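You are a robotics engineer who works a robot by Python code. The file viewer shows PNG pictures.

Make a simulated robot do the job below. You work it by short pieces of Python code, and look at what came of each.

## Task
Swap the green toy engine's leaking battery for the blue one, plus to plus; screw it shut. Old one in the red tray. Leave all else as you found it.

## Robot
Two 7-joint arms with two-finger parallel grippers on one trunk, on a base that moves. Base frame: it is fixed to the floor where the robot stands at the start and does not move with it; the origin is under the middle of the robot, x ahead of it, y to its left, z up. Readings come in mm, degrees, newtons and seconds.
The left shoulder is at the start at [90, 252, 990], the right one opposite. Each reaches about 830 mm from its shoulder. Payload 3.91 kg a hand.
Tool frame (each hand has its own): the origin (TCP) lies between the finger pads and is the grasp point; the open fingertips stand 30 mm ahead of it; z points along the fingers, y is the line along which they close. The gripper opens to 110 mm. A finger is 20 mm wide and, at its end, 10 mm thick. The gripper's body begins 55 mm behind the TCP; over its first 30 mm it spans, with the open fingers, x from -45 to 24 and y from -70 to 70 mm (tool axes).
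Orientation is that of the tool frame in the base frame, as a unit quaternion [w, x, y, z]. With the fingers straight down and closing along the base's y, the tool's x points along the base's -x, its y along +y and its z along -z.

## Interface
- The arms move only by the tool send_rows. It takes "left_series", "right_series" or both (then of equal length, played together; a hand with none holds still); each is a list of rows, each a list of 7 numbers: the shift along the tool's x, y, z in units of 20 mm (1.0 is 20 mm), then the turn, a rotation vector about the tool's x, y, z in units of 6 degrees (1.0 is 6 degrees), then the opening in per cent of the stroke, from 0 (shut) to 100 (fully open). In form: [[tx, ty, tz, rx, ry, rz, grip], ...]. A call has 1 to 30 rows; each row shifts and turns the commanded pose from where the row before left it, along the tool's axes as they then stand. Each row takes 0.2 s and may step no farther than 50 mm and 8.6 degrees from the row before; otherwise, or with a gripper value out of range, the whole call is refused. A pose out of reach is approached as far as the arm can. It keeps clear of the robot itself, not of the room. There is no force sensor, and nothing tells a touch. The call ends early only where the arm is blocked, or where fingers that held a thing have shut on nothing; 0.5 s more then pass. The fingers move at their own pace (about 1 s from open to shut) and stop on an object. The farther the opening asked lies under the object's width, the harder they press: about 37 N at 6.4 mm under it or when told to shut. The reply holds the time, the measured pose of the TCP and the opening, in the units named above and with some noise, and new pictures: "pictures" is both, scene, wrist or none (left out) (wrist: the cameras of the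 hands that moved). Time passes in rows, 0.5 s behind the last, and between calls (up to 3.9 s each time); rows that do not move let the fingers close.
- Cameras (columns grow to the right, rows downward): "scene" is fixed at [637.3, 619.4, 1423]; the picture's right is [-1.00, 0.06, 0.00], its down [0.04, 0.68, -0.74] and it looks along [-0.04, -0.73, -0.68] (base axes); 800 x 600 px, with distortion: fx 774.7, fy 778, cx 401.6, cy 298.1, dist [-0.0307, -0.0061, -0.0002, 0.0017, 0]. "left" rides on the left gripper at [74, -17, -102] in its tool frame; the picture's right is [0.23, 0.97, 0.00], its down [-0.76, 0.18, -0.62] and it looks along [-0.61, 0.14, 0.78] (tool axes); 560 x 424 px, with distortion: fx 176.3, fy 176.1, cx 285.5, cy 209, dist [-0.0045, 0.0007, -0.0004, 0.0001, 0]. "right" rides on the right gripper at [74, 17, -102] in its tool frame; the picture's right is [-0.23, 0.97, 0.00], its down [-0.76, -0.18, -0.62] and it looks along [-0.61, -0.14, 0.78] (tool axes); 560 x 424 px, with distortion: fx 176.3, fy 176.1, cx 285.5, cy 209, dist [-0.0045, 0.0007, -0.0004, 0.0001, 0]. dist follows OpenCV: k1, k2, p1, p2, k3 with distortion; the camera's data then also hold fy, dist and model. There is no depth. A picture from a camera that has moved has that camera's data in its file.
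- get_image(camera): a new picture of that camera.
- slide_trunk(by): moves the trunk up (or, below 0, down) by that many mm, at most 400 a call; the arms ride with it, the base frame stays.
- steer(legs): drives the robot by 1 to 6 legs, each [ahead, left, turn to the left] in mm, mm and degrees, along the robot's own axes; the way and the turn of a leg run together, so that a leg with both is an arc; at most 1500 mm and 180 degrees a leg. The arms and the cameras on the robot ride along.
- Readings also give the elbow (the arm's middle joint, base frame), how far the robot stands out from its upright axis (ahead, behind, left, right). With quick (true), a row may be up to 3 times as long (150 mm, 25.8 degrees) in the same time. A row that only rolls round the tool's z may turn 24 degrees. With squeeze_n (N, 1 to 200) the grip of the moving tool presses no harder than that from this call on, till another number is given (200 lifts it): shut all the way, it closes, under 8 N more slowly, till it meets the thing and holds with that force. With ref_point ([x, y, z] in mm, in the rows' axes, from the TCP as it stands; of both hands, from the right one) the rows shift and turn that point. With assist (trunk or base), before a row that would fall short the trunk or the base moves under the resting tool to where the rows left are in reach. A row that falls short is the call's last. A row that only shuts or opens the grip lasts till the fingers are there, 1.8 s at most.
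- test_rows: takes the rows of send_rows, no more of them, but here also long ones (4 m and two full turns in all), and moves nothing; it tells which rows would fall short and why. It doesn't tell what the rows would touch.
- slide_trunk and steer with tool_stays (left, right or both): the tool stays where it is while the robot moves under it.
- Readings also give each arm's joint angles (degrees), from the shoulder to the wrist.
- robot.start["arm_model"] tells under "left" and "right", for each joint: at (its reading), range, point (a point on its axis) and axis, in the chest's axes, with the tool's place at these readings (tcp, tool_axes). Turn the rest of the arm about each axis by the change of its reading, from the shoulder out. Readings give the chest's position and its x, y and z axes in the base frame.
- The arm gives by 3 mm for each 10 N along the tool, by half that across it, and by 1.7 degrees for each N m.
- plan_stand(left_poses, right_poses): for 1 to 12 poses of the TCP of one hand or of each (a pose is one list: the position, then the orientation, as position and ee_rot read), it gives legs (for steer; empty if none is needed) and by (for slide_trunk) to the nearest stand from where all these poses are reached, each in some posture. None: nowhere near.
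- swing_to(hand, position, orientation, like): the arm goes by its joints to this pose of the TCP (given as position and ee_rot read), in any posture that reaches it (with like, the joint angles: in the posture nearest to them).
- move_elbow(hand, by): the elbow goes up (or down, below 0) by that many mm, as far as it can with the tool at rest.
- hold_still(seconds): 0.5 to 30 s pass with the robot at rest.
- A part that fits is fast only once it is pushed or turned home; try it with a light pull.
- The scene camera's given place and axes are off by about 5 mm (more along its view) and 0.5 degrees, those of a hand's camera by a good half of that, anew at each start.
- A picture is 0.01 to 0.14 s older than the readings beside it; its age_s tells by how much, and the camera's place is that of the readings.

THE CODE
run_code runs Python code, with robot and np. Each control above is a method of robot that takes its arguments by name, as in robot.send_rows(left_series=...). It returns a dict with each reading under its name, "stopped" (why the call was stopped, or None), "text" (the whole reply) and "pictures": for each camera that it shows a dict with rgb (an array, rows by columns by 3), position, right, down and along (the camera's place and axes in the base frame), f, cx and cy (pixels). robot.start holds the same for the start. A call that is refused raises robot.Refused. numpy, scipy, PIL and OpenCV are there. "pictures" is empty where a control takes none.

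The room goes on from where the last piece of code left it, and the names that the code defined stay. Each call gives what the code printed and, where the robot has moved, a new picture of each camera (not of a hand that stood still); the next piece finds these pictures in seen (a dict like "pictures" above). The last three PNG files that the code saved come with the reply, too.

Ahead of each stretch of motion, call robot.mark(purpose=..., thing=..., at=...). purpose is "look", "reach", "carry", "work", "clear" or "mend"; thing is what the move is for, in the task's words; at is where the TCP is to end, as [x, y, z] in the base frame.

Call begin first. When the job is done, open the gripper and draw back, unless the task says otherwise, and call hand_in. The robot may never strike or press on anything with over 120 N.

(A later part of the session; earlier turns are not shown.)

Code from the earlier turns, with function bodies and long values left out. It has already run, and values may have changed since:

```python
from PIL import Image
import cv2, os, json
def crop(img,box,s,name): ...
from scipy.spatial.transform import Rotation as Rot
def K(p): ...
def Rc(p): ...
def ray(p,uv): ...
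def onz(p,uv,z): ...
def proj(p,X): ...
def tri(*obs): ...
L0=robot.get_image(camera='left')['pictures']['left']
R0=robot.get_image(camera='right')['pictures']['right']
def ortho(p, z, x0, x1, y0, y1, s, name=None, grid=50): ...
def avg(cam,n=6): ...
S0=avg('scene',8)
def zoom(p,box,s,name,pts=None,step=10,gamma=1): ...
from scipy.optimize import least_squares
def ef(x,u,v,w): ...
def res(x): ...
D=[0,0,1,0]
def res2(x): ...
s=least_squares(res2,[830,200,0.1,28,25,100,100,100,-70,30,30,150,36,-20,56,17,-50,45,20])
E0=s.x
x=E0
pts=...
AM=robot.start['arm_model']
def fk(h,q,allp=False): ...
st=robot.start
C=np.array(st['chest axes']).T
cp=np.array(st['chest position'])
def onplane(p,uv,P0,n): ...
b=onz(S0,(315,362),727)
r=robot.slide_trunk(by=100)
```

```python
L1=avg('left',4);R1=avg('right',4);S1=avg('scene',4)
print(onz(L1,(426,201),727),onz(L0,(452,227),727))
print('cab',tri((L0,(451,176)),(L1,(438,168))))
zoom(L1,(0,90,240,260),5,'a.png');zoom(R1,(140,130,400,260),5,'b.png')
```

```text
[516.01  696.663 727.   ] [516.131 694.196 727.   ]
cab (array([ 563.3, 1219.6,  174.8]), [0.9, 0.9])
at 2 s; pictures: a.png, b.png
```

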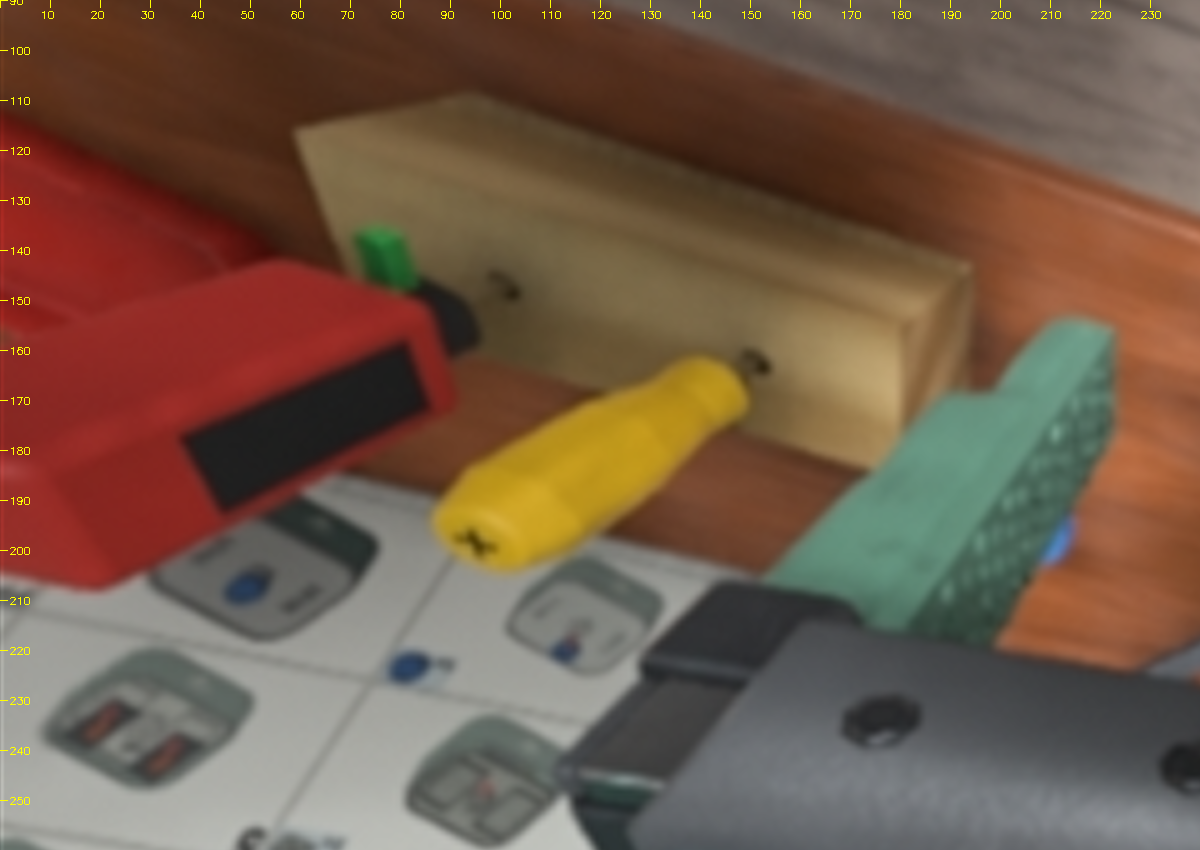

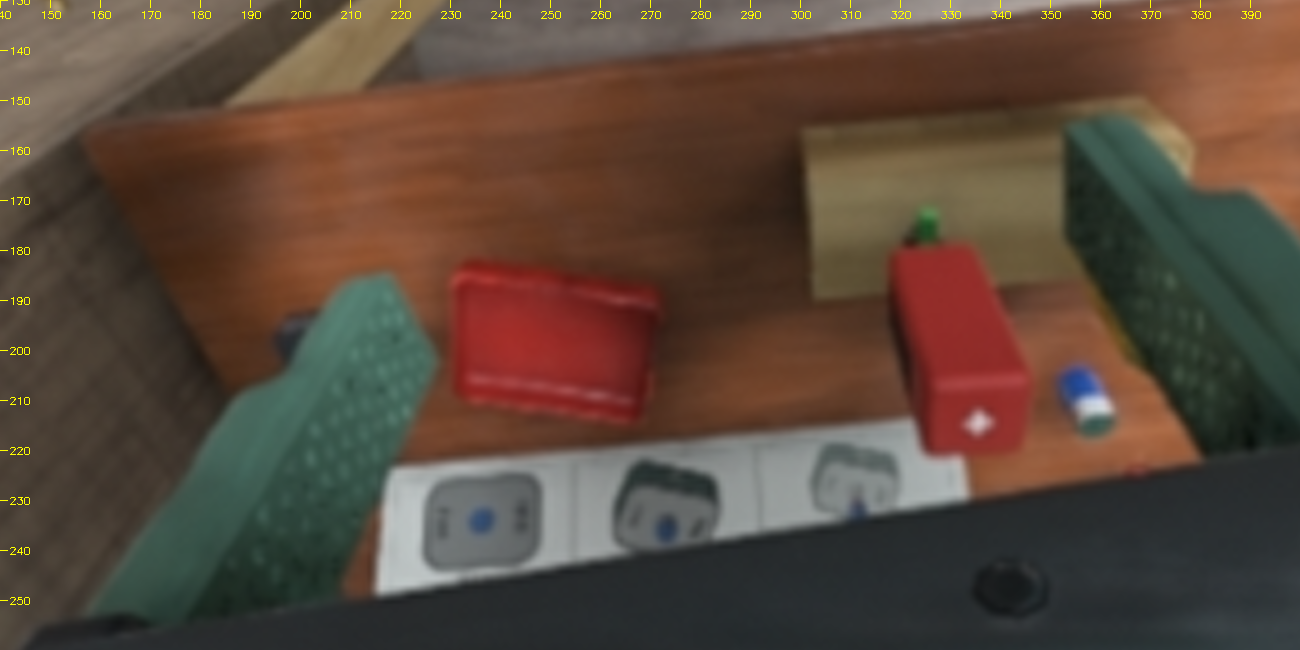

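```python
print('red top',tri((S0,(481,196)),(R1,(335.5,214.5))),'bat top',tri((S0,(319,392)),(R1,(359,215))))
robot.mark(purpose='reach',thing='green toy engine',at=[655,335,1008])
r=robot.steer(legs=[[250,50,0]]); print(r['text']); last=r
```

```text
red top (array([514.7, -42.5, 950.9]), [1.9, 1.9]) bat top (array([694.9,  62. , 773.1]), [1.4, 1.4])
t: 4.0
left_position: [652.7, 333.2, 1008.2]
left_ee_rot: [-0.002, 0.0, 1.0, 0.0]
left_gripper_width: 110.0
left_joint angles: [108.5, 58.6, -53.2, 124.5, 100.2, -115.3, 66.1]
left_elbow: [513.3, 570.5, 1062.5]
right_position: [600.5, -53.9, 1105.4]
right_ee_rot: [0.0, -0.001, 1.0, -0.001]
right_gripper_width: 110.1
right_joint angles: [130.6, 26.2, -59.4, 118.6, -63.3, 115.2, -79.1]
right_elbow: [624.9, -325.5, 1152.1]
trunk travel left (down, up): [-350.0, 164.0]
robot x, y, heading: [247.7, 47.7, 0.1]
stands out: [455.0, 306.0, 600.0, 448.0]
chest position: [305.1, 50.5, 1095.3]
chest axes: [[0.8593, 0.0, -0.5114], [0.0, 1.0, 0.0], [0.5114, 0.0, 0.8593]]
at 4 s; pictures: scene, right, left
```

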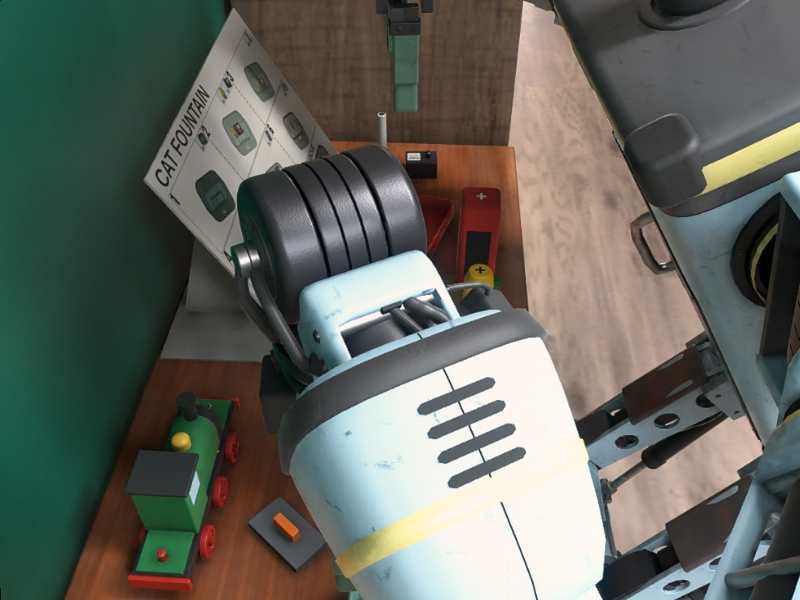

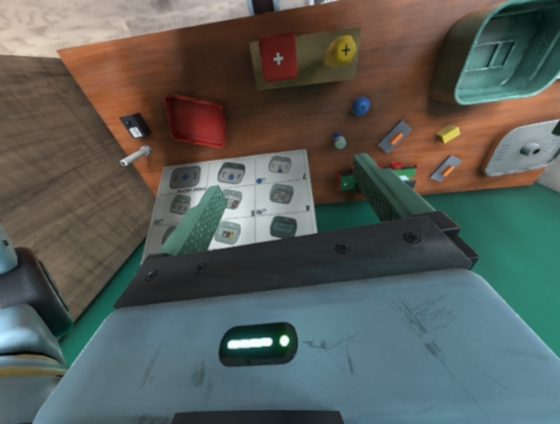

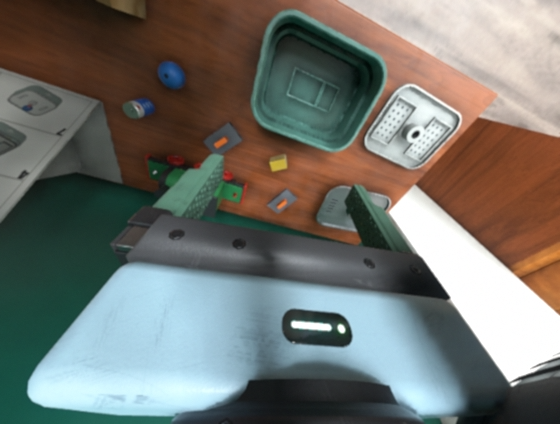

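```python
L2=avg('left',6);R2=avg('right',6);S2=avg('scene',4)
zoom(L2,(110,90,270,220),8,'a.png',gamma=.7);zoom(R2,(310,120,430,210),9,'b.png',gamma=.7);zoom(R2,(150,10,380,160),5,'c.png',gamma=.8)
```

```text
at 4 s; pictures: a.png, b.png, c.png
```

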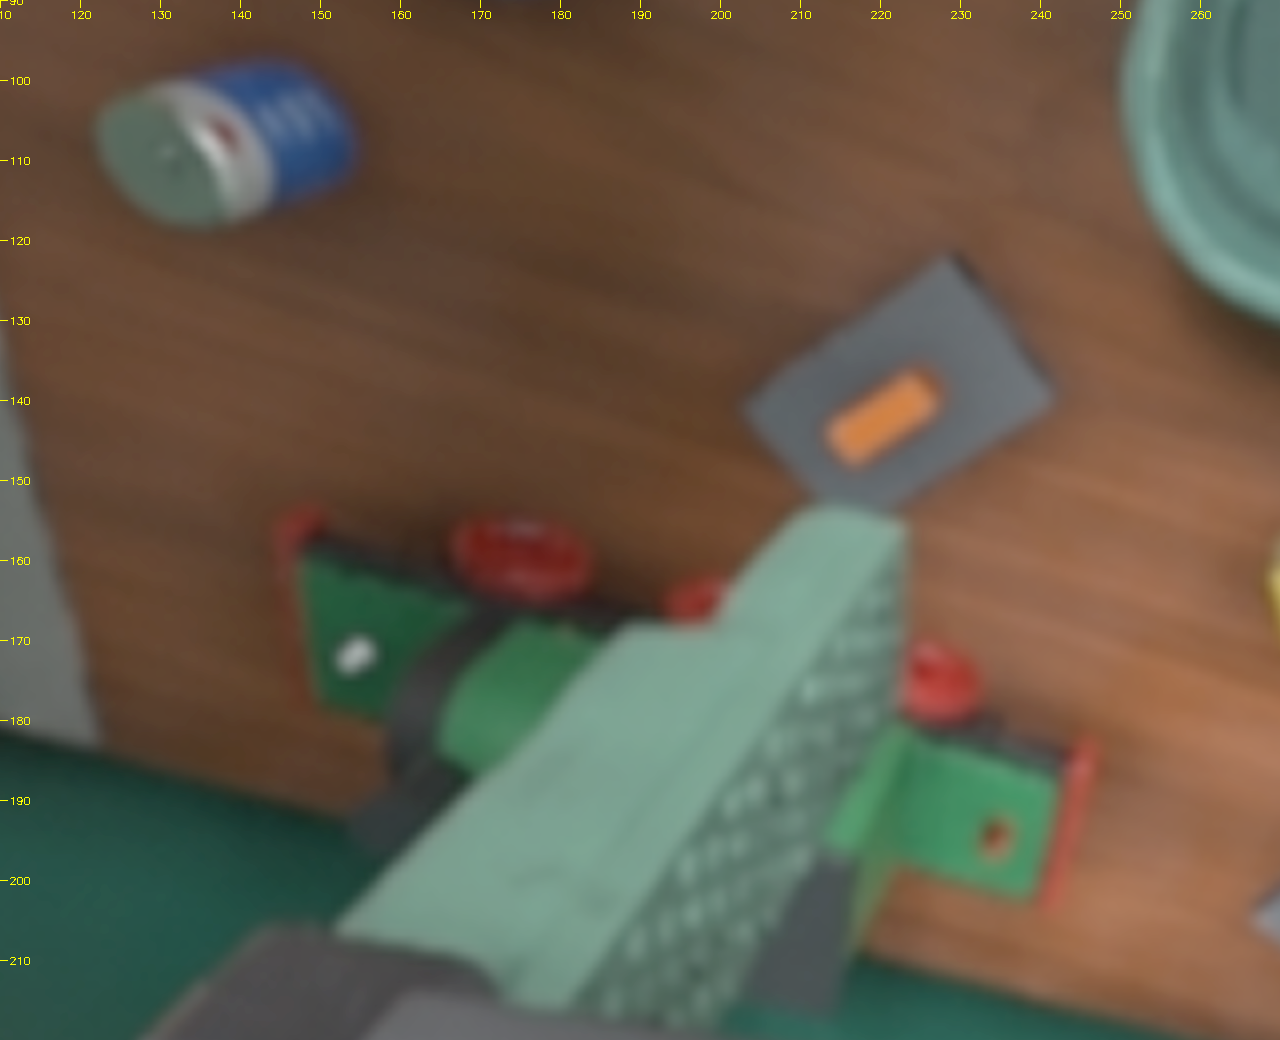

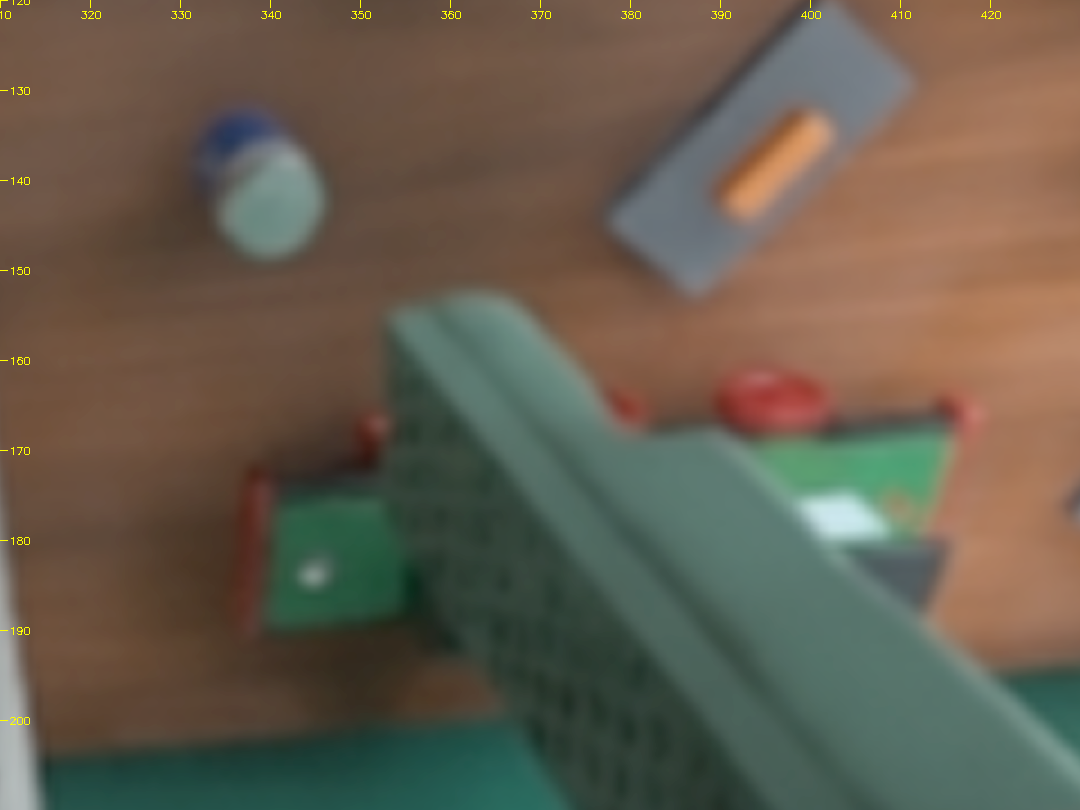

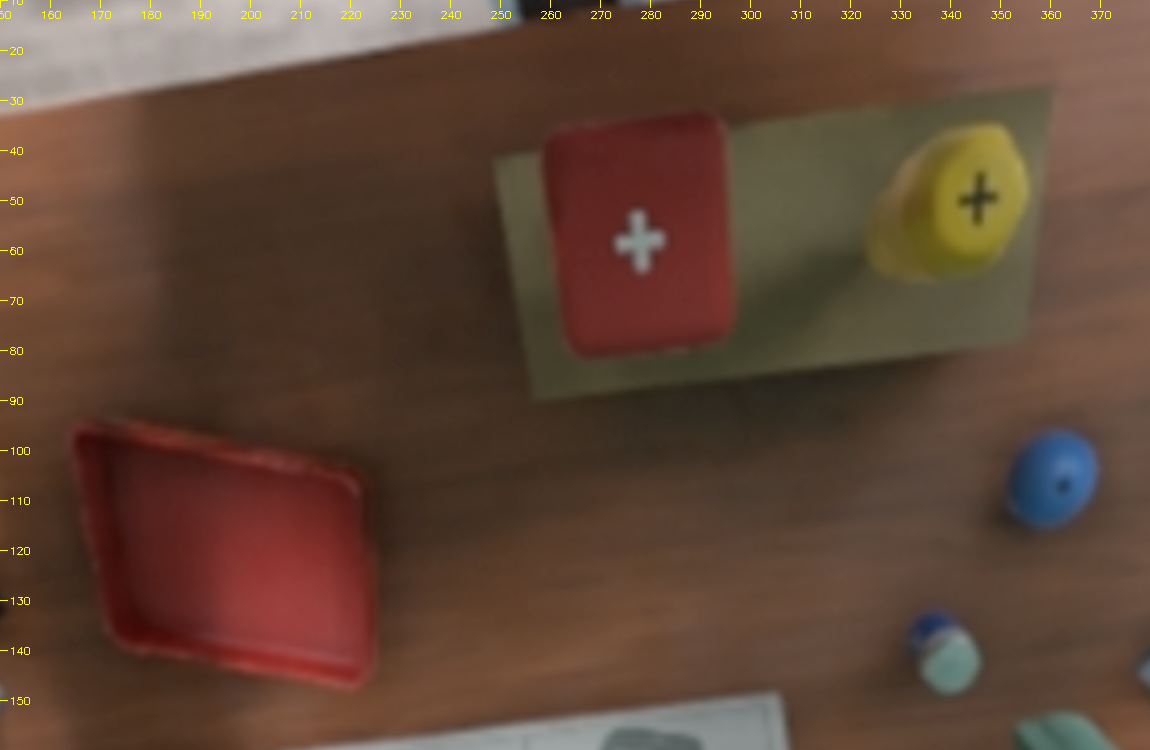

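```python
PIC=dict(S0=('scene',S0),L0=('left',L0),L1=('left',L1),L2=('left',L2),R0=('right',R0),R1=('right',R1),R2=('right',R2))
OBS={
'ytop':dict(S0=(479.7,269.5),L0=(6,259),L1=(95.2,198.4),R2=(345.6,49.6)),
'rtop':dict(S0=(481,195.7),R1=(335.6,214.4),R2=(277.8,58.2)),
'yhole':dict(S0=(470,357.3),L0=(111.6,190),L1=(151,162.5)),
'bat':dict(S0=(318.7,392),L2=(131.3,109),R1=(359.2,214.8),R2=(340,142.8)),
'ball':dict(S0=(378,444),R2=(362.8,107)),
'f1':dict(S0=(279.5,496.3),R2=(387,153.2)),
'f2':dict(S0=(248,522)),
'f3':dict(S0=(327.5,541.5),L2=(228,121.6),R2=(401.5,119)),
'f4':dict(S0=(297,569),L2=(241.8,140),R2=(411.8,129.3)),
'pin':dict(S0=(161,552.5),L2=(234.3,195)),
'screw':dict(S0=(207.5,406.5),L2=(154.5,171.8),R2=(345,183.5)),
'b1':dict(S0=(442.5,274),R0=(306.3,212.3),R1=(302.5,190),R2=(256.6,90)),
'b2':dict(S0=(500.5,276),L1=(58.6,116),R1=(300.6,155.8),R2=(248.6,42)),
'b3':dict(S0=(502,396),L0=(149.6,181.6),L1=(180,154),R2=(360.6,27)),
'b4':dict(S0=(436,392),R2=(355,77.6)),
'b5':dict(S0=(498,435),L0=(172.5,161),L1=(194,143)),
'tc':dict(S0=(514,147),R0=(133.6,171.5),R1=(156.5,156.5),R2=(56,50)),
'sign':dict(S0=(315,362),R2=(305.6,148.4),L2=(102,102)),
}
OBS['f1']['L2']=(202.6,141); OBS['f1']['R2']=(377.5,144.3); OBS['f2']['R2']=(387,153.2)
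def montage(items,name,h=10,s=8,cols=8):
    tiles=[]
    for lab,img,(u,v),*more in items:
        M=np.array([[s,0,-(u-h)*s],[0,s,-(v-h)*s]],float)
        t=cv2.warpAffine(img,M,(2*h*s,2*h*s),flags=cv2.INTER_CUBIC); t=(255*(t/255.)**.75).astype('u1')
        cv2.circle(t,(h*s,h*s),2,(255,0,255),-1)
        for m in more: cv2.circle(t,(int(round((m[0]-u+h)*s)),int(round((m[1]-v+h)*s))),2,(0,255,255),-1)
        cv2.putText(t,lab,(2,12),0,0.45,(255,255,0),1); tiles.append(t)
    while len(tiles)%cols: tiles.append(np.zeros_like(tiles[0]))
    Image.fromarray(np.vstack([np.hstack(tiles[i:i+cols]) for i in range(0,len(tiles),cols)])).save(name)
montage([(k+' '+c,PIC[c][1]['rgb'],uv) for k in OBS for c,uv in OBS[k].items()],'a.png')
print([robot.get_image(camera='left')['pictures']['left']['position'] for i in range(3)])
```

```text
[array([ 580.2,  314.9, 1111.6]), array([ 580.2,  314.9, 1111.6]), array([ 580.2,  314.9, 1111.6])]
at 4 s; pictures: a.png
```

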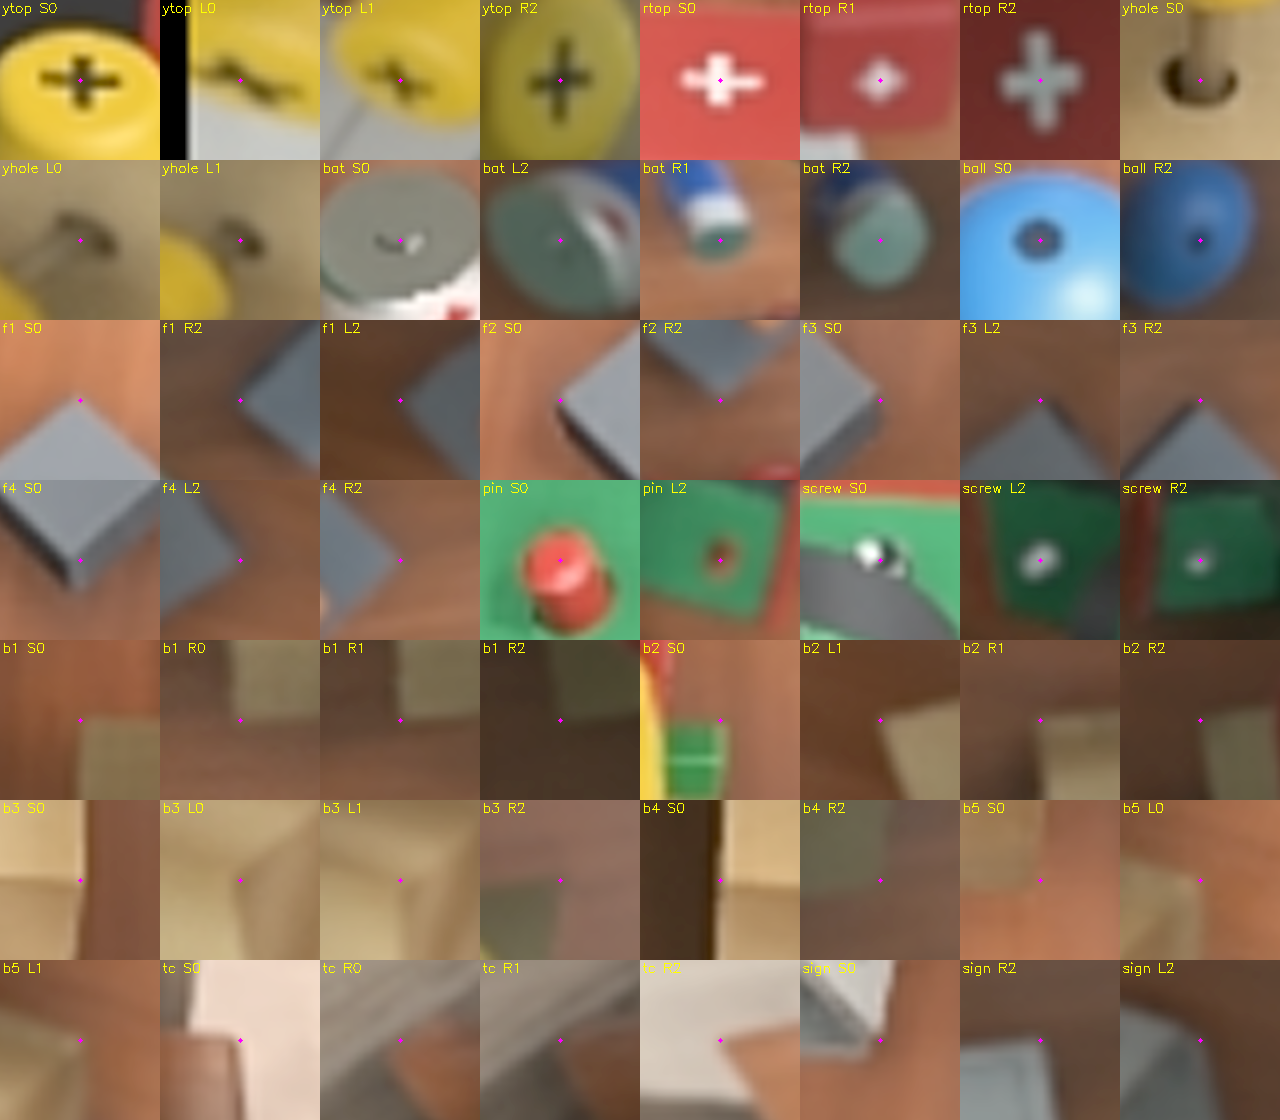

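```python
def q2R(q): return Rot.from_quat([q[1],q[2],q[3],q[0]]).as_matrix()
def R2q(R):
    q=Rot.from_matrix(R).as_quat(); return [q[3],q[0],q[1],q[2]]
# camera mounts (nominal), tool pose from a wrist picture
MT={}
for h,pp in (('left',L0),('right',R0)):
    Rt=q2R(st[h+'_ee_rot']); MT[h]=(Rt.T@(pp['position']-np.array(st[h+'_position'])),Rt.T@Rc(pp)); print(MT[h])
for h,pp in (('left',L2),('right',R2)):
    Rt=q2R(last[h+'_ee_rot']); print((Rt.T@(pp['position']-np.array(last[h+'_position'])),Rt.T@Rc(pp)))
def tp(rd,h): return np.array(rd[h+'_position'],float),q2R(rd[h+'_ee_rot'])
def fpts(rd,h,w=110):
    p0,R=tp(rd,h); return [p0+R@np.array([x,sy*y,30]) for sy in (1,-1) for x in (10,-10) for y in (w/2,w/2+10)]
zoom(S0,(590,60,690,180),8,'a.png',proj(S0,fpts(st,'right')))
zoom(L2,(190,140,390,220),7,'b.png',proj(L2,fpts(last,'left')))
zoom(R2,(190,140,390,220),7,'c.png',proj(R2,fpts(last,'right')))
```

```text
(array([  74.1,  -17.9, -101.5]), array([[ 0.227, -0.762, -0.606],
       [ 0.974,  0.178,  0.141],
       [-0.   , -0.622,  0.783]]))
(array([  72.764,   17.846, -103.5  ]), array([[-0.228, -0.761, -0.608],
       [ 0.974, -0.178, -0.142],
       [ 0.   , -0.624,  0.781]]))
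(array([  72.913,  -18.3  , -103.109]), array([[ 0.227, -0.76 , -0.609],
       [ 0.974,  0.178,  0.141],
       [ 0.001, -0.625,  0.781]]))
(array([  73.864,   17.839, -104.436]), array([[-0.228, -0.762, -0.606],
       [ 0.974, -0.179, -0.142],
       [-0.001, -0.623,  0.782]]))
at 4 s; pictures: a.png, b.png, c.png
```

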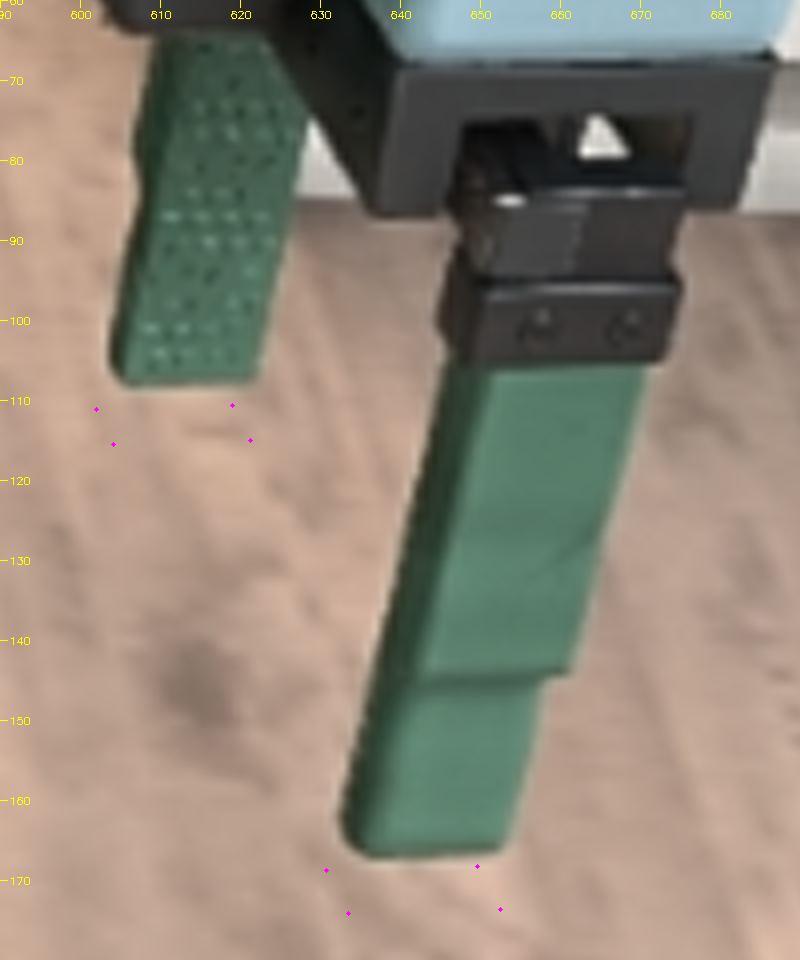

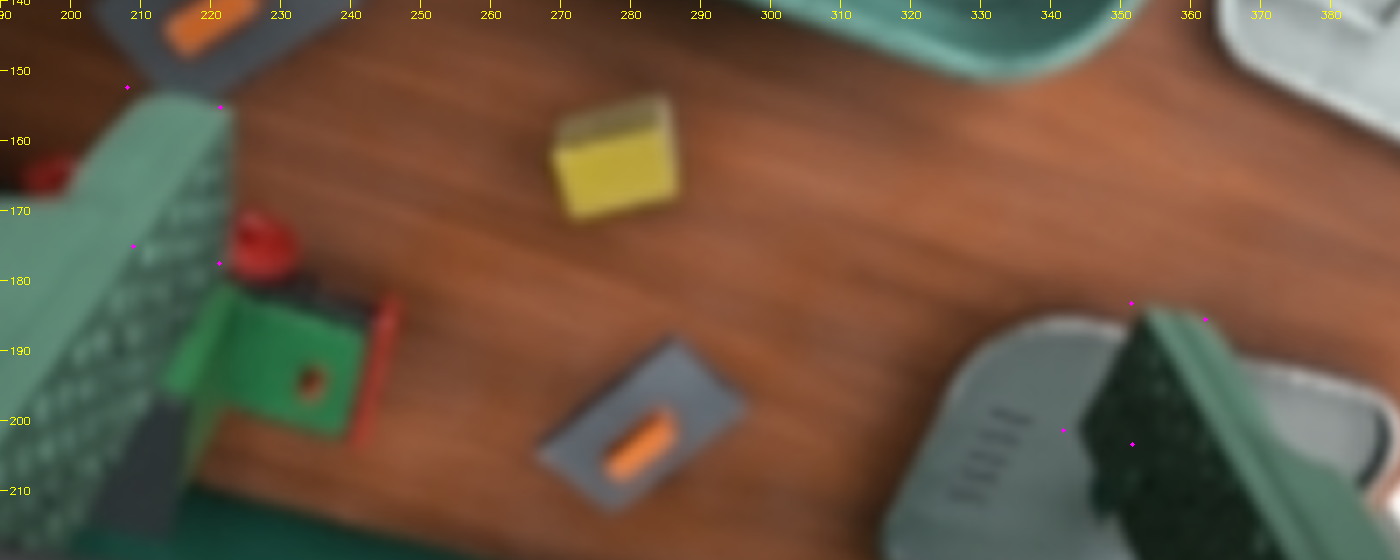

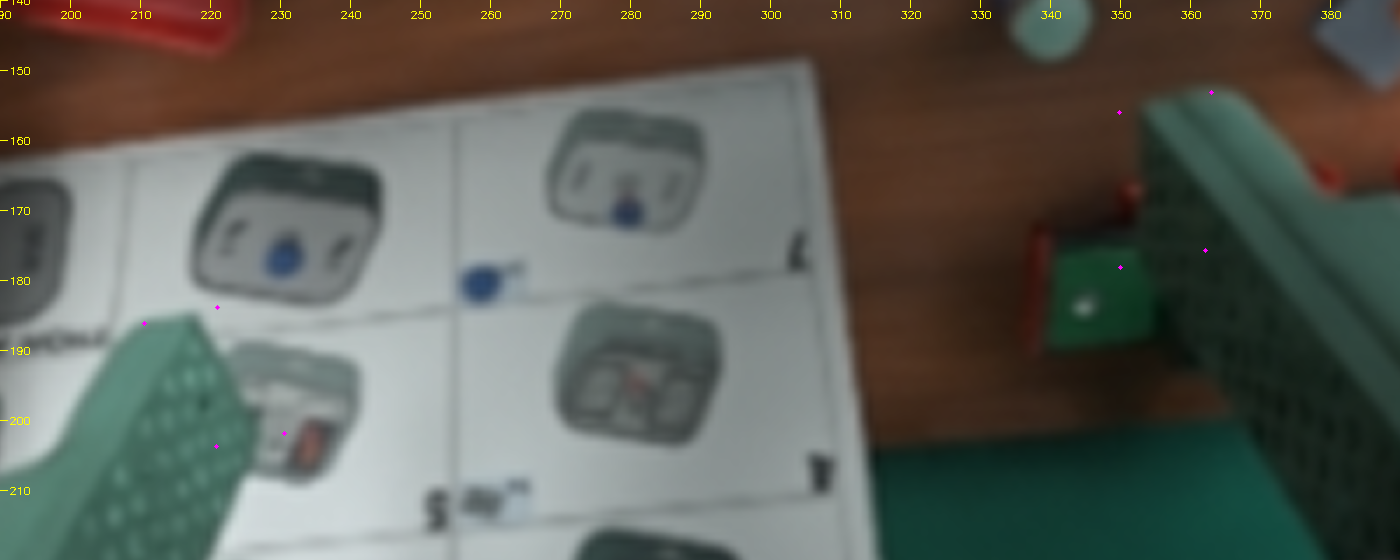

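```python
def orth(M):
    u,s_,vt=np.linalg.svd(M); return u@vt
MT={'left':(np.array([74.1,-17.2,-101.8]),orth(np.array([[0.227,-0.7617,-0.6066],[0.974,0.178,0.1414],[0,-0.6228,0.7823]]))),
    'right':(np.array([74.1,17.2,-101.8]),orth(np.array([[-0.227,-0.7617,-0.6066],[0.974,-0.178,-0.1414],[0,-0.6228,0.7823]])))}
def toolof(h,p):
    R=Rc(p)@MT[h][1].T; return np.array(p['position'])-R@MT[h][0],R
OBS['ball']['S0']=(377.8,444); del OBS['b2']['S0']; OBS['f3']['S0']=(327.2,540.5); OBS['f4']['S0']=(296,568.8); OBS['sign']['S0']=(315,361); del OBS['tc']; del OBS['pin']['L2']
OBS['b1']['R0']=(305.7,211.8);OBS['rtop']['S0']=(481.2,195.7)
# known tool points: (picture, hand, wrist picture for its pose, tool point, uv)
TOBS=[('L2','left','L2',a,b) for a,b in [((10,-55,30),(223.4,155.3)),((10,55,30),(353.5,183.7)),((-10,55,30),(344,201))]]+\
     [('R2','right','R2',a,b) for a,b in [((10,55,30),(352.8,154.7)),((-10,55,30),(352.8,177.5)),((10,-55,30),(217.8,184.6)),((-10,-55,30),(227.6,202))]]+\
     [('S0','right','R0',a,b) for a,b in [((10,-55,30),(622.2,107.8)),((-10,-55,30),(604.8,108.3)),((10,65,30),(653.2,166.8)),((-10,65,30),(634.2,167.5))]]
COR={c:np.zeros(6) for c in ('scene','left','right')}
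def cor(c,p,d=None):
    d=COR[c] if d is None else d
    R=Rc(p); q=dict(p); q['position']=np.array(p['position'])+R@d[:3]; R2_=R@cv2.Rodrigues(np.radians(d[3:]))[0]
    q['right'],q['down'],q['along']=R2_.T; return q
def P_(n): return cor(*PIC[n])
def BA(verbose=True):
    names=[k for k in OBS if len(OBS[k])>1]; cams=['scene','left','right']
    x0=np.concatenate([COR[c] for c in cams]+[tri(*[(P_(n),uv) for n,uv in OBS[k].items()])[0] for k in names])
    def f(x,det=False):
        cc={n:cor(c,p,x[6*cams.index(c):6*cams.index(c)+6]) for n,(c,p) in PIC.items()}; out=[];lab=[]
        for i,k in enumerate(names):
            for n,uv in OBS[k].items(): out.append((proj(cc[n],x[18+3*i:21+3*i])[0]-uv)/0.4); lab.append(k+' '+n)
        for n,h,wn,a,uv in TOBS:
            t,R=toolof(h,PIC[wn][1]); out.append((proj(cc[n],t+R@np.array(a))[0]-uv)/0.6); lab.append(n+str(a))
        if det: return lab,out
        return np.concatenate(out+[x[:18]/np.array([5,5,10,.5,.5,.5]+[3,3,6,.35,.35,.35]*2)])
    s=least_squares(f,x0,loss='soft_l1',f_scale=2)
    for i,c in enumerate(cams): COR[c]=s.x[6*i:6*i+6]
    sd=np.sqrt(np.diag(np.linalg.inv(s.jac.T@s.jac)))
    PT={k:s.x[18+3*i:21+3*i] for i,k in enumerate(names)}
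    if verbose:
        for i,c in enumerate(cams): print(c,COR[c].round(2),sd[6*i:6*i+6].round(2))
        for i,k in enumerate(names): print(k,PT[k].round(1),sd[18+3*i:21+3*i].round(1))
        lab,out=f(s.x,True); print('rms',np.sqrt(np.mean(np.square(out))).round(2),[(l,(o*.4).round(1)) for l,o in zip(lab,out) if np.abs(o).max()>2])
    return PT
PT=BA()
```

```text
scene [-1.72  1.96 -1.76 -0.33 -0.03 -0.04] [2.37 2.64 1.75 0.17 0.16 0.11]
left [-3.07  1.4  -1.32 -0.25 -0.06  0.24] [0.62 0.57 0.68 0.16 0.16 0.12]
right [ 2.9   1.23  4.53  0.21 -0.71 -0.19] [0.6  0.5  0.59 0.15 0.17 0.11]
ytop [527.5  38.5 913.1] [0.5 0.6 0.8]
rtop [517.6 -43.4 944.4] [0.5 0.5 0.8]
yhole [530.   40.7 787.2] [0.7 0.9 1.1]
bat [699.   59.  760.4] [1.  1.1 1.6]
ball [636.3 118.  740. ] [0.9 1.1 1.7]
f1 [741.3 165.3 721.5] [1.1 1.1 2. ]
f2 [772.  193.4 720.6] [1.2 1.2 2.1]
f3 [690.6 218.3 720.5] [1.  1.1 2. ]
f4 [720.8 247.7 721.5] [1.1 1.  2. ]
screw [822.4  68.6 755.1] [1.3 1.3 2. ]
b1 [ 547.1 -102.6  785.4] [0.8 1.  1.2]
b2 [476.6 -94.4 782.5] [0.9 1.1 1.8]
b3 [502.9  96.6 784.6] [0.8 0.8 1.2]
b4 [571.9  87.3 785.4] [0.8 0.9 1.4]
b5 [501.1  97.8 718.5] [0.8 1.1 1.3]
sign [709.4 -24.7 718.6] [1.1 1.6 2.3]
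rms 2.43 [('bat L2', array([0.1, 1.5])), ('b2 R1', array([0.5, 9.8])), ('b3 L0', array([-1.4, -0.8])), ('b3 L1', array([0.3, 1. ])), ('b5 L0', array([-1.1,  0.2])), ('sign S0', array([-0.4,  0.8])), ('sign L2', array([-1.5, -0.4]))]
at 4 s; pictures: none, as the robot has not moved
```

```python
del OBS['b2']['R1']; del OBS['b3']['L0']; del OBS['sign']['L2']; OBS['bat']['L2']=(131.3,109.8)
PT=BA(False); print({k:PT[k].round(1) for k in ('ytop','yhole','screw','bat','b5','f1')})
ZT=717
Sc=P_('S0');Lc=P_('L2');Rcc=P_('R2')
def ef(x,u,v,w):
    th=x[2]; U=np.array([-np.sin(th),-np.cos(th),0]); V=np.array([-np.cos(th),np.sin(th),0])
    return np.array([x[0],x[1],ZT])+U*u+V*v+np.array([0,0,w])
def res(x):
    _,_,th,rw,rl,rh,cu,ch,bu,bw,bh,fu,wv,w1,wd,wr,ku,kh,bl,pu,pw,ph,pf,cw,cb,su,sh=x
    o=[(Sc,(-rl,rw,rh),(186,494.5)),(Sc,(-rl,-rw,rh),(124,491.5)),(Sc,(rl,rw,rh),(198,453)),(Sc,(rl,-rw,rh),(139,450)),
       (Sc,(cu,0,ch),(185.5,399.5)),(Sc,(bu,bw,bh),(189.5,582)),(Sc,(bu,-bw,bh),(127,578.5)),(Sc,(fu,bw,bh),(238,397.5)),(Sc,(bu,bw,bl),(192,590.5)),
       (Sc,(w1,wv,wr),(209.5,541.5)),(Sc,(w1+wd,wv,wr),(222,491.5)),(Sc,(w1+2*wd,wv,wr),(233.5,447)),(Sc,(ku,0,kh),(161,552.5)),
       (Lc,(w1+2*wd,wv,wr),(175,159.3)),(Rcc,(w1,wv,wr),(395.8,164)),
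       (Sc,(pu,pw,ph),(182.3,572.3)),(Sc,(pu,-pw,ph),(135,569.7)),(Sc,(pf,pw,ph),(230.3,400)),
       (Lc,(pf,pw,ph),(147.3,159)),(Lc,(pf,-pw,ph),(149.3,178)),(Lc,(pu,pw,ph),(243,187)),(Lc,(pu,-pw,ph),(239,202.6)),(Rcc,(pf,pw,ph),(340.3,175.5)),(Rcc,(pf,-pw,ph),(339,190.3)),
       (Sc,(cb,cw,ph-2),(197,533)),(Sc,(su,0,sh),(207.5,406.5)),(Lc,(su,0,sh),(154.5,171.8)),(Rcc,(su,0,sh),(345,183.5))]
    return np.concatenate([(proj(c,ef(x,*a))[0]-b) for c,a,b in o])
s=least_squares(res,[830,200,0.1,28,25,100,100,100,-70,30,30,150,36,-20,56,17,-50,45,20,-60,22,38,145,25,-20,134,40])
EN={k:float(v) for k,v in zip('x y th rw rl rh cu ch bu bw bh fu wv w1 wd wr ku kh bl pu pw ph pf cw cb su sh'.split(),s.x.round(3))}; print(EN,s.fun.round(1)); E0=s.x
print('back edge',onz(Sc,(65,598),ZT),onz(Sc,(160,360),ZT),onz(Lc,(153,192),ZT),onz(Lc,(250,217),ZT),onz(Rcc,(340,202),ZT))
pt=cor('left',L2); t,R=toolof('left',L2)
for uv in [(28,395),(510,390),(125,265),(455,300)]:
    print([ (R.T@(onplane(pt,uv,t+R@np.array([xx,0,0]),R[:,0])-t)).round(0) for xx in (24,30)])
im=S0['rgb'][255:365,450:505].astype(float); g=im[...,1]; g=np.clip((g-120)*3,0,255).astype('u1')
Image.fromarray(cv2.resize(g,None,fx=8,fy=8,interpolation=cv2.INTER_CUBIC)).save('a.png')
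_=ortho(Rcc,900,500,560,10,70,12,'b.png',10)
```

```text
{'ytop': array([528.1,  39. , 913.5]), 'yhole': array([530.6,  41.5, 788.4]), 'screw': array([822.5,  69.1, 756.9]), 'bat': array([699.6,  59.3, 761.6]), 'b5': array([501.9,  98.1, 719.6]), 'f1': array([741.7, 165.5, 723. ])}
{'x': 837.852, 'y': 197.42, 'th': 0.114, 'rw': 28.572, 'rl': 22.723, 'rh': 103.56, 'cu': 85.737, 'ch': 103.936, 'bu': -69.297, 'bw': 29.338, 'bh': 31.338, 'fu': 150.72, 'wv': 32.734, 'w1': -16.885, 'wd': 56.844, 'wr': 13.146, 'ku': -48.554, 'kh': 44.537, 'bl': 15.472, 'pu': -62.666, 'pw': 22.853, 'ph': 35.848, 'pf': 143.531, 'cw': 25.232, 'cb': -20.432, 'su': 129.804, 'sh': 38.993} [-0.2  0.2  0.  -0.2  0.1  0.1 -0.  -0.  -0.   0.  -0.5  0.2  0.  -0.2
  0.3  0.1  0.3 -0.1 -0.3 -0.2 -0.1  0.2 -0.  -0.2 -0.  -0.   0.4 -0.8
  0.2 -0.2  0.7  0.4 -0.2 -0.   0.3 -0.3 -0.1  0.9  0.4 -0.2 -0.6  0.5
 -0.  -0.6  0.   0.9  0.2 -0.4 -0.  -0.  -0.4  0.1 -0.1 -0.1 -0.2 -0.1]
back edge [941.601 263.633 717.   ] [901.328 -41.185 717.   ] [914.857  24.542 717.   ] [945.477 287.466 717.   ] [919.024  59.337 717.   ]
[array([  24.,  -51., -100.]), array([  30.,  -48., -101.])]
[array([ 24.,  50., -98.]), array([ 30.,  41., -99.])]
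[array([ 24., -52., -77.]), array([ 30., -48., -80.])]
[array([ 24.,  53., -75.]), array([ 30.,  44., -79.])]
at 4 s; pictures: a.png, b.png
```

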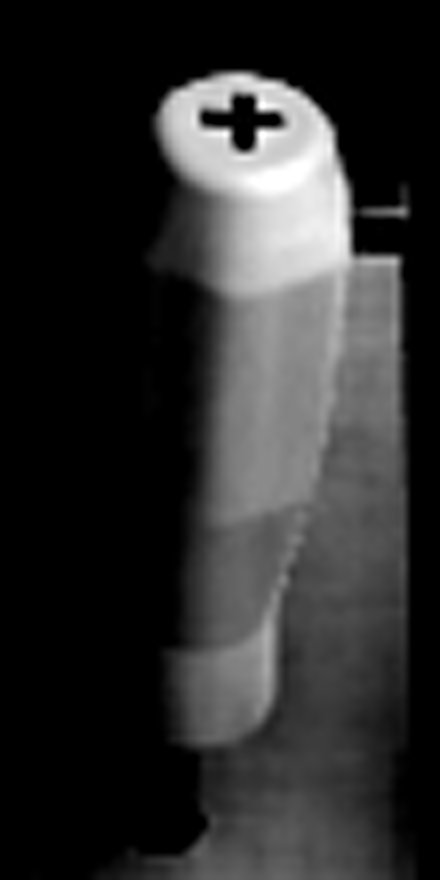

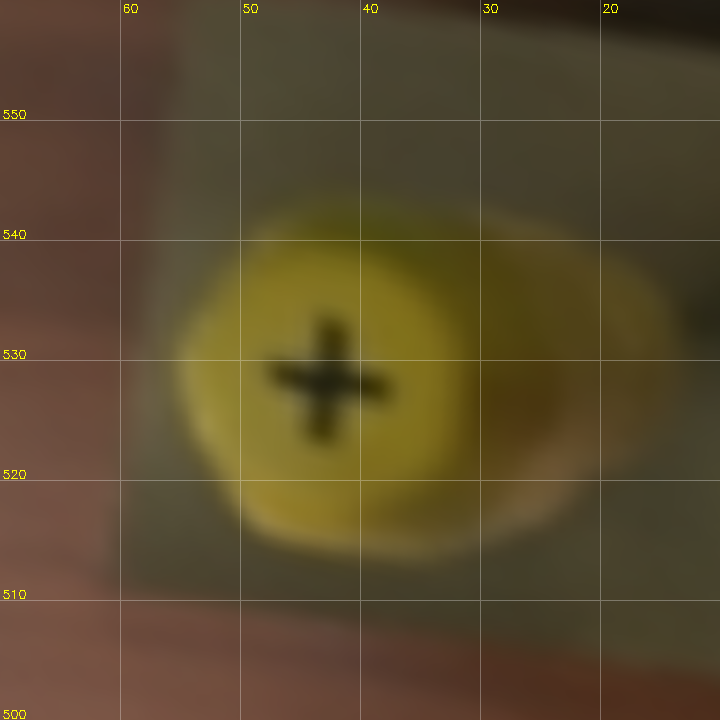

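```python
from scipy.spatial.transform import Slerp
def rv(v): return cv2.Rodrigues(np.array(v,float))[0]
def rot(axis,deg): a=np.array(axis,float); return rv(a/np.linalg.norm(a)*np.radians(deg))
def Rdown(psi):
    a=np.radians(psi); return np.array([[np.cos(a),np.sin(a),0],[np.sin(a),-np.cos(a),0],[0,0,-1.]]).T
def chest(rd=None):
    rd=rd or last; return np.array(rd['chest position']),orth(np.array(rd['chest axes']).T)
def ik(h,p,R,q0,it=60):
    cp,C=chest(); p=C.T@(np.array(p)-cp); R=C.T@R; q=np.array(q0,float); lo,hi=np.array(AM[h]['range']).T
    for i in range(it):
        pos,Rt,P,A=fk(h,q,True); e=np.concatenate([(p-pos)/200,Rot.from_matrix(R@orth(Rt).T).as_rotvec()])
        if np.linalg.norm(e)<1e-3: break
        J=np.vstack([np.cross(A,pos-P).T/200,A.T]); 
        for _ in range(2):
            dq=J.T@np.linalg.solve(J@J.T+1e-3*np.eye(6),e); bad=((q>=hi)&(dq>0))|((q<=lo)&(dq<0)); J[:,bad]=0
        q=np.clip(q+np.clip(np.degrees(dq),-10,10),lo,hi)
    return q,float(np.linalg.norm(e)*200),P@C.T+cp
def ikpath(h,poses,q0=None,n=8):
    q=np.array(last[h+'_joint angles'] if q0 is None else q0); cp,C=chest(); p0,R0_=fk(h,q); p0=C@p0+cp; R0_=orth(C@R0_)
    for p,R in poses:
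        w=Rot.from_matrix(R@R0_.T).as_rotvec(); em=0
        for t in np.linspace(0,1,n+1)[1:]: q,e,P=ik(h,p0+(np.array(p)-p0)*t,rv(w*t)@R0_,q); em=max(em,e)
        print(h,np.round(p),'q',q.round(0),'err',round(e,1),round(em,1),'elbow',P[3].round(0),'wrist',P[5].round(0)); p0,R0_=np.array(p),R
    return q
th=EN['th']; U=np.array([-np.sin(th),-np.cos(th),0]); V=np.array([-np.cos(th),np.sin(th),0]); Z=np.array([0,0,1.])
psiU=np.degrees(np.arctan2(U[1],U[0]))%360; print(psiU)
def Rtilt(psi,phi): # tool z leans by phi toward azimuth psi, camera on the upper side
    return Rdown(psi)@rot([0,1,0],phi)
G=ef(E0,0,0,72)
for phi in (30,45,55):
    ikpath('left',[(G,Rtilt(psiU,phi))])
ikpath('left',[(G,Rtilt(psiU-180,-30))])
ikpath('right',[([528,39,960],Rdown(203.5)),([528,39,875],Rdown(203.5)),([528,39,980],Rdown(203.5)),([822,69,910],Rdown(180)),([822,69,910],Rdown(90)),([822,69,910],Rdown(38)),([822,69,910],Rdown(180)),([822,69,910],Rdown(308))])
```

```text
263.4682811355086
left [838. 197. 789.] q [ 90.  31. -60.  76.  88. -80. 118.] err 0.0 0.0 elbow [585. 453. 944.] wrist [849. 292. 953.]
left [838. 197. 789.] q [ 86.  32. -57.  71. 101. -75. 108.] err 0.0 0.0 elbow [573. 460. 930.] wrist [853. 331. 923.]
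left [838. 197. 789.] q [ 83.  32. -54.  67. 110. -74. 100.] err 0.0 0.0 elbow [567. 459. 920.] wrist [856. 352. 898.]
left [838. 197. 789.] q [ 90.  31. -61.  76.  88. -79. -62.] err 0.0 0.2 elbow [586. 454. 946.] wrist [849. 292. 953.]
right [528  39 960] q [117.  10. -74. 131. -83. 104. -83.] err 0.0 0.0 elbow [ 655. -232. 1074.] wrist [ 528.   39. 1150.]
right [528  39 875] q [109.  12. -86. 132. -97.  99. -85.] err 0.0 0.0 elbow [ 648. -242. 1021.] wrist [ 528.   39. 1065.]
right [528  39 980] q [119.  10. -72. 130. -79. 105. -82.] err 0.0 0.0 elbow [ 655. -229. 1086.] wrist [ 528.   39. 1170.]
right [822  69 910] q [ 116.    3.  -80.   66.  -98.   97. -117.] err 0.1 0.1 elbow [ 656. -189. 1064.] wrist [ 822.   69. 1100.]
right [822  69 910] q [ 114.    2.  -75.   66. -102.  100.  -28.] err 0.0 0.0 elbow [ 654. -186. 1052.] wrist [ 822.   69. 1100.]
right [822  69 910] q [ 112.    2.  -73.   66. -105.  102.   24.] err 0.0 0.0 elbow [ 653. -183. 1044.] wrist [ 822.   69. 1100.]
right [822  69 910] q [ 117.    3.  -81.   66.  -96.   96. -117.] err 0.0 0.0 elbow [ 656. -189. 1070.] wrist [ 822.   69. 1100.]
right [822  69 910] q [ 129.   40.  -93.   91.  -85.   85. -172.] err 267.9 267.9 elbow [ 626. -340. 1077.] wrist [ 751.  -60. 1107.]
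at 4 s; pictures: none, as the robot has not moved
```

```python
t,R=toolof('right',R0)
pts=[t+R@np.array([x,17,z]) for x in range(40,121,20) for z in range(-160,-79,20)]
zoom(S0,(590,0,800,100),6,'a.png',proj(Sc,pts),gamma=.6)
print(proj(Sc,pts).round(0).reshape(5,5,2))
```

```text
[[[715. -39.]
  [709. -17.]
  [703.   4.]
  [698.  24.]
  [693.  44.]]

 [[736. -39.]
  [730. -17.]
  [724.   4.]
  [718.  24.]
  [713.  43.]]

 [[757. -39.]
  [750. -18.]
  [744.   3.]
  [738.  24.]
  [732.  43.]]

 [[777. -39.]
  [771. -18.]
  [764.   3.]
  [758.  23.]
  [752.  43.]]

 [[798. -40.]
  [791. -18.]
  [784.   3.]
  [778.  23.]
  [771.  42.]]]
at 4 s; pictures: a.png
```

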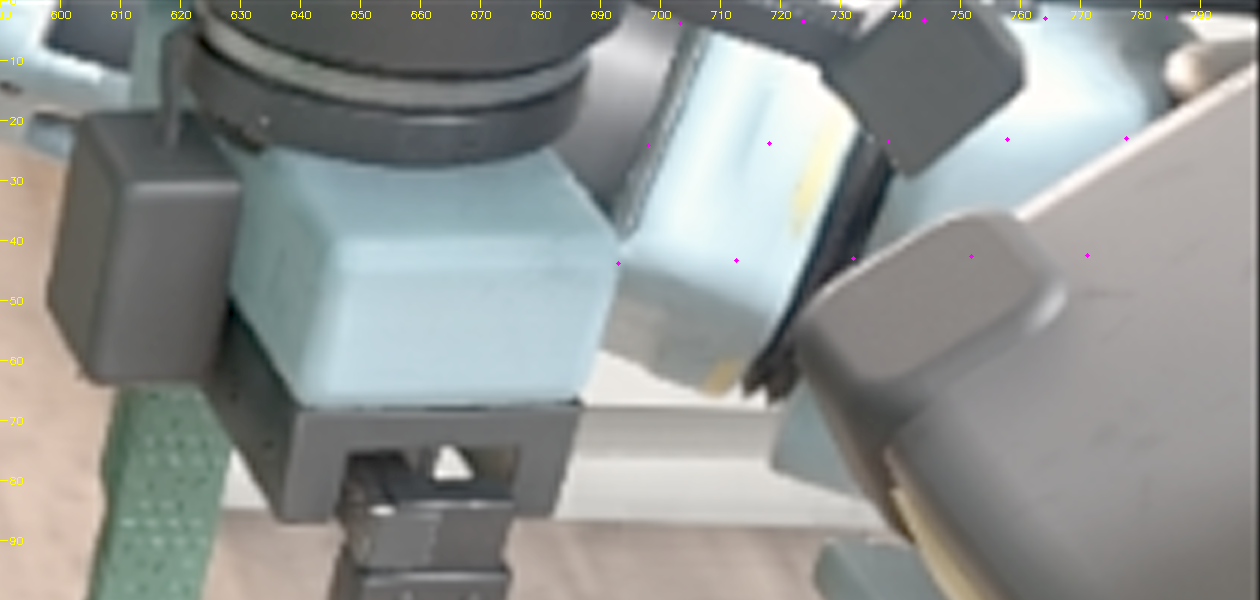

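```python
def meas(h):
    return toolof(h,robot.get_image(camera=h)['pictures'][h])
CMD={h:meas(h) for h in ('left','right')}; GR={'left':100.,'right':100.}
def path(start,wps,v=35,w=7.5,ease=True,n=None,rnd=0.6):
    P=[np.array(start[0],float)]+[np.array(a[0],float) for a in wps]; Rs=[start[1]]
    for a in wps: Rs.append(Rs[-1] if a[1] is None else a[1])
    d=[max(np.linalg.norm(P[i+1]-P[i])/v,np.degrees(Rot.from_matrix(Rs[i].T@Rs[i+1]).magnitude())/w,1e-3) for i in range(len(wps))]
    s=np.concatenate([[0],np.cumsum(d)]); T=s[-1]
    n=n or max(1,int(np.ceil(T+(1 if ease and T>1.5 else 0))))
    wt=np.ones(n)
    if ease and n>2: wt[0]=wt[-1]=.5
    ts=np.clip(np.cumsum(wt)/wt.sum()*T,0,T); sl=Slerp(s,Rot.from_matrix(Rs)); P=np.array(P); out=[]
    for t in ts:
        hh=min(rnd,t,T-t); tt=np.linspace(t-hh,t+hh,7)
        out.append((np.array([np.interp(tt,s,P[:,k]).mean() for k in range(3)]),sl([t]).as_matrix()[0]))
    return out
def torows(start,poses,g):
    p,R=start; rows=[]; g=np.broadcast_to(g,len(poses))
    for (p1,R1),gg in zip(poses,g):
        rows.append([float(a) for a in list(R.T@(p1-p)/20)+list(np.degrees(Rot.from_matrix(R.T@R1).as_rotvec())/6)+[gg]]); p,R=p1,R1
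    return rows
def status(hs):
    for h in hs:
        m=meas(h); print(h,'pos',m[0].round(1),'err',(m[0]-CMD[h][0]).round(1),'rot err',np.degrees(Rot.from_matrix(m[1]@CMD[h][1].T).as_rotvec()).round(1),'read',last[h+'_position'],'w',last[h+'_gripper_width'],'q',last[h+'_joint angles'],'elb',last[h+'_elbow'])
def play(left=None,right=None,gl=None,gr=None,test=False,quiet=False,**kw):
    global last
    a={};n=max(len(left or []),len(right or [])); ends={}
    for h,ps,g in (('left',left,gl),('right',right,gr)):
        if ps is None: continue
        g=list(np.broadcast_to(GR[h] if g is None else g,len(ps))); g+=[g[-1]]*(n-len(ps)); ps=list(ps)+[ps[-1]]*(n-len(ps))
        a[h+'_series']=torows(CMD[h],ps,g); ends[h]=(ps[-1],g[-1])
    if test: print(robot.test_rows(**a)['text']); return
    last=robot.send_rows(**a,**kw)
    for h in ends: CMD[h],GR[h]=ends[h]
    if last['stopped']: print('STOPPED',last['stopped'],last['text'])
    if not quiet: print('t',last['t'],'rows',n,'chest',last['chest position']); status(ends)
    return last
RL=Rtilt(psiU,55); GL=ef(E0,-6,0,66.5)
pl=path(CMD['left'],[(GL-RL[:,2]*75+[0,0,5],RL)])
YT=PT['ytop'];YH=PT['yhole']
pr=path(CMD['right'],[([YT[0],YT[1]-10,1020],Rdown(203.5)),([YT[0],YT[1],990],None)],n=len(pl))
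play(pl,pr,np.linspace(100,72,len(pl)),np.linspace(100,48,len(pl)),test=True); print(len(pl),CMD)
```

```text
right hand would fall short: row 8, 9, 10, 11, 12, 13, 14 (row 8: the arm would meet the robot's body; short by 12.0 mm and 2.0 degrees; the last pose is in reach with the trunk moved by 50.0 mm; with assist the robot looks for a place from which the rows are in reach)
14 {'left': (array([ 654.143,  332.054, 1009.678]), array([[-1.   ,  0.   , -0.002],
       [ 0.   ,  1.   , -0.   ],
       [ 0.002, -0.   , -1.   ]])), 'right': (array([ 600.707,  -53.284, 1108.019]), array([[-1.   , -0.001, -0.   ],
       [-0.001,  1.   , -0.002],
       [ 0.   , -0.002, -1.   ]]))}
at 4 s; pictures: scene
```

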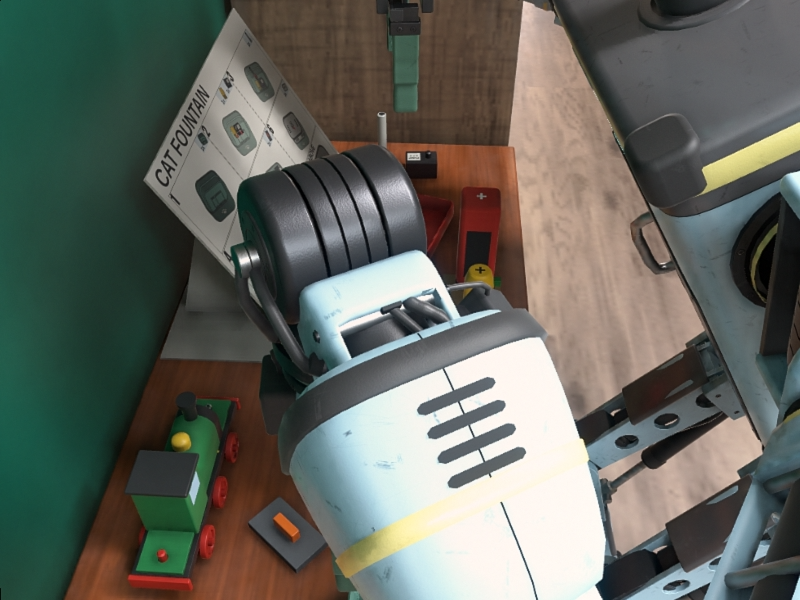

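```python
def test(h,wps,g=None):
    ps=[];R=CMD[h][1]
    for p_,R_ in wps: R=R if R_ is None else R_; ps.append((np.array(p_,float),R))
    return robot.test_rows(**{h+'_series':torows(CMD[h],ps,GR[h] if g is None else g)})['text']
for psi in (23.5,83.5,143.5,263.5):
    print(psi,test('right',[([528,39,990],Rdown(psi)),([528,39,875],None),([528,39,960],None),([700,69,960],Rdown(120)),([822,69,920],Rdown(45)),([822,69,920],Rdown(140)),([822,69,920],Rdown(230))],48))
```

```text
23.5 every row is in reach
83.5 every row is in reach
143.5 right hand would fall short: row 1 (row 1: the arm would meet the robot's body; short by 66.0 mm and 14.0 degrees; another posture of the arm reaches the last pose; with assist the robot looks for a place from which the rows are in reach)
263.5 every row is in reach
at 4 s; pictures: scene
```

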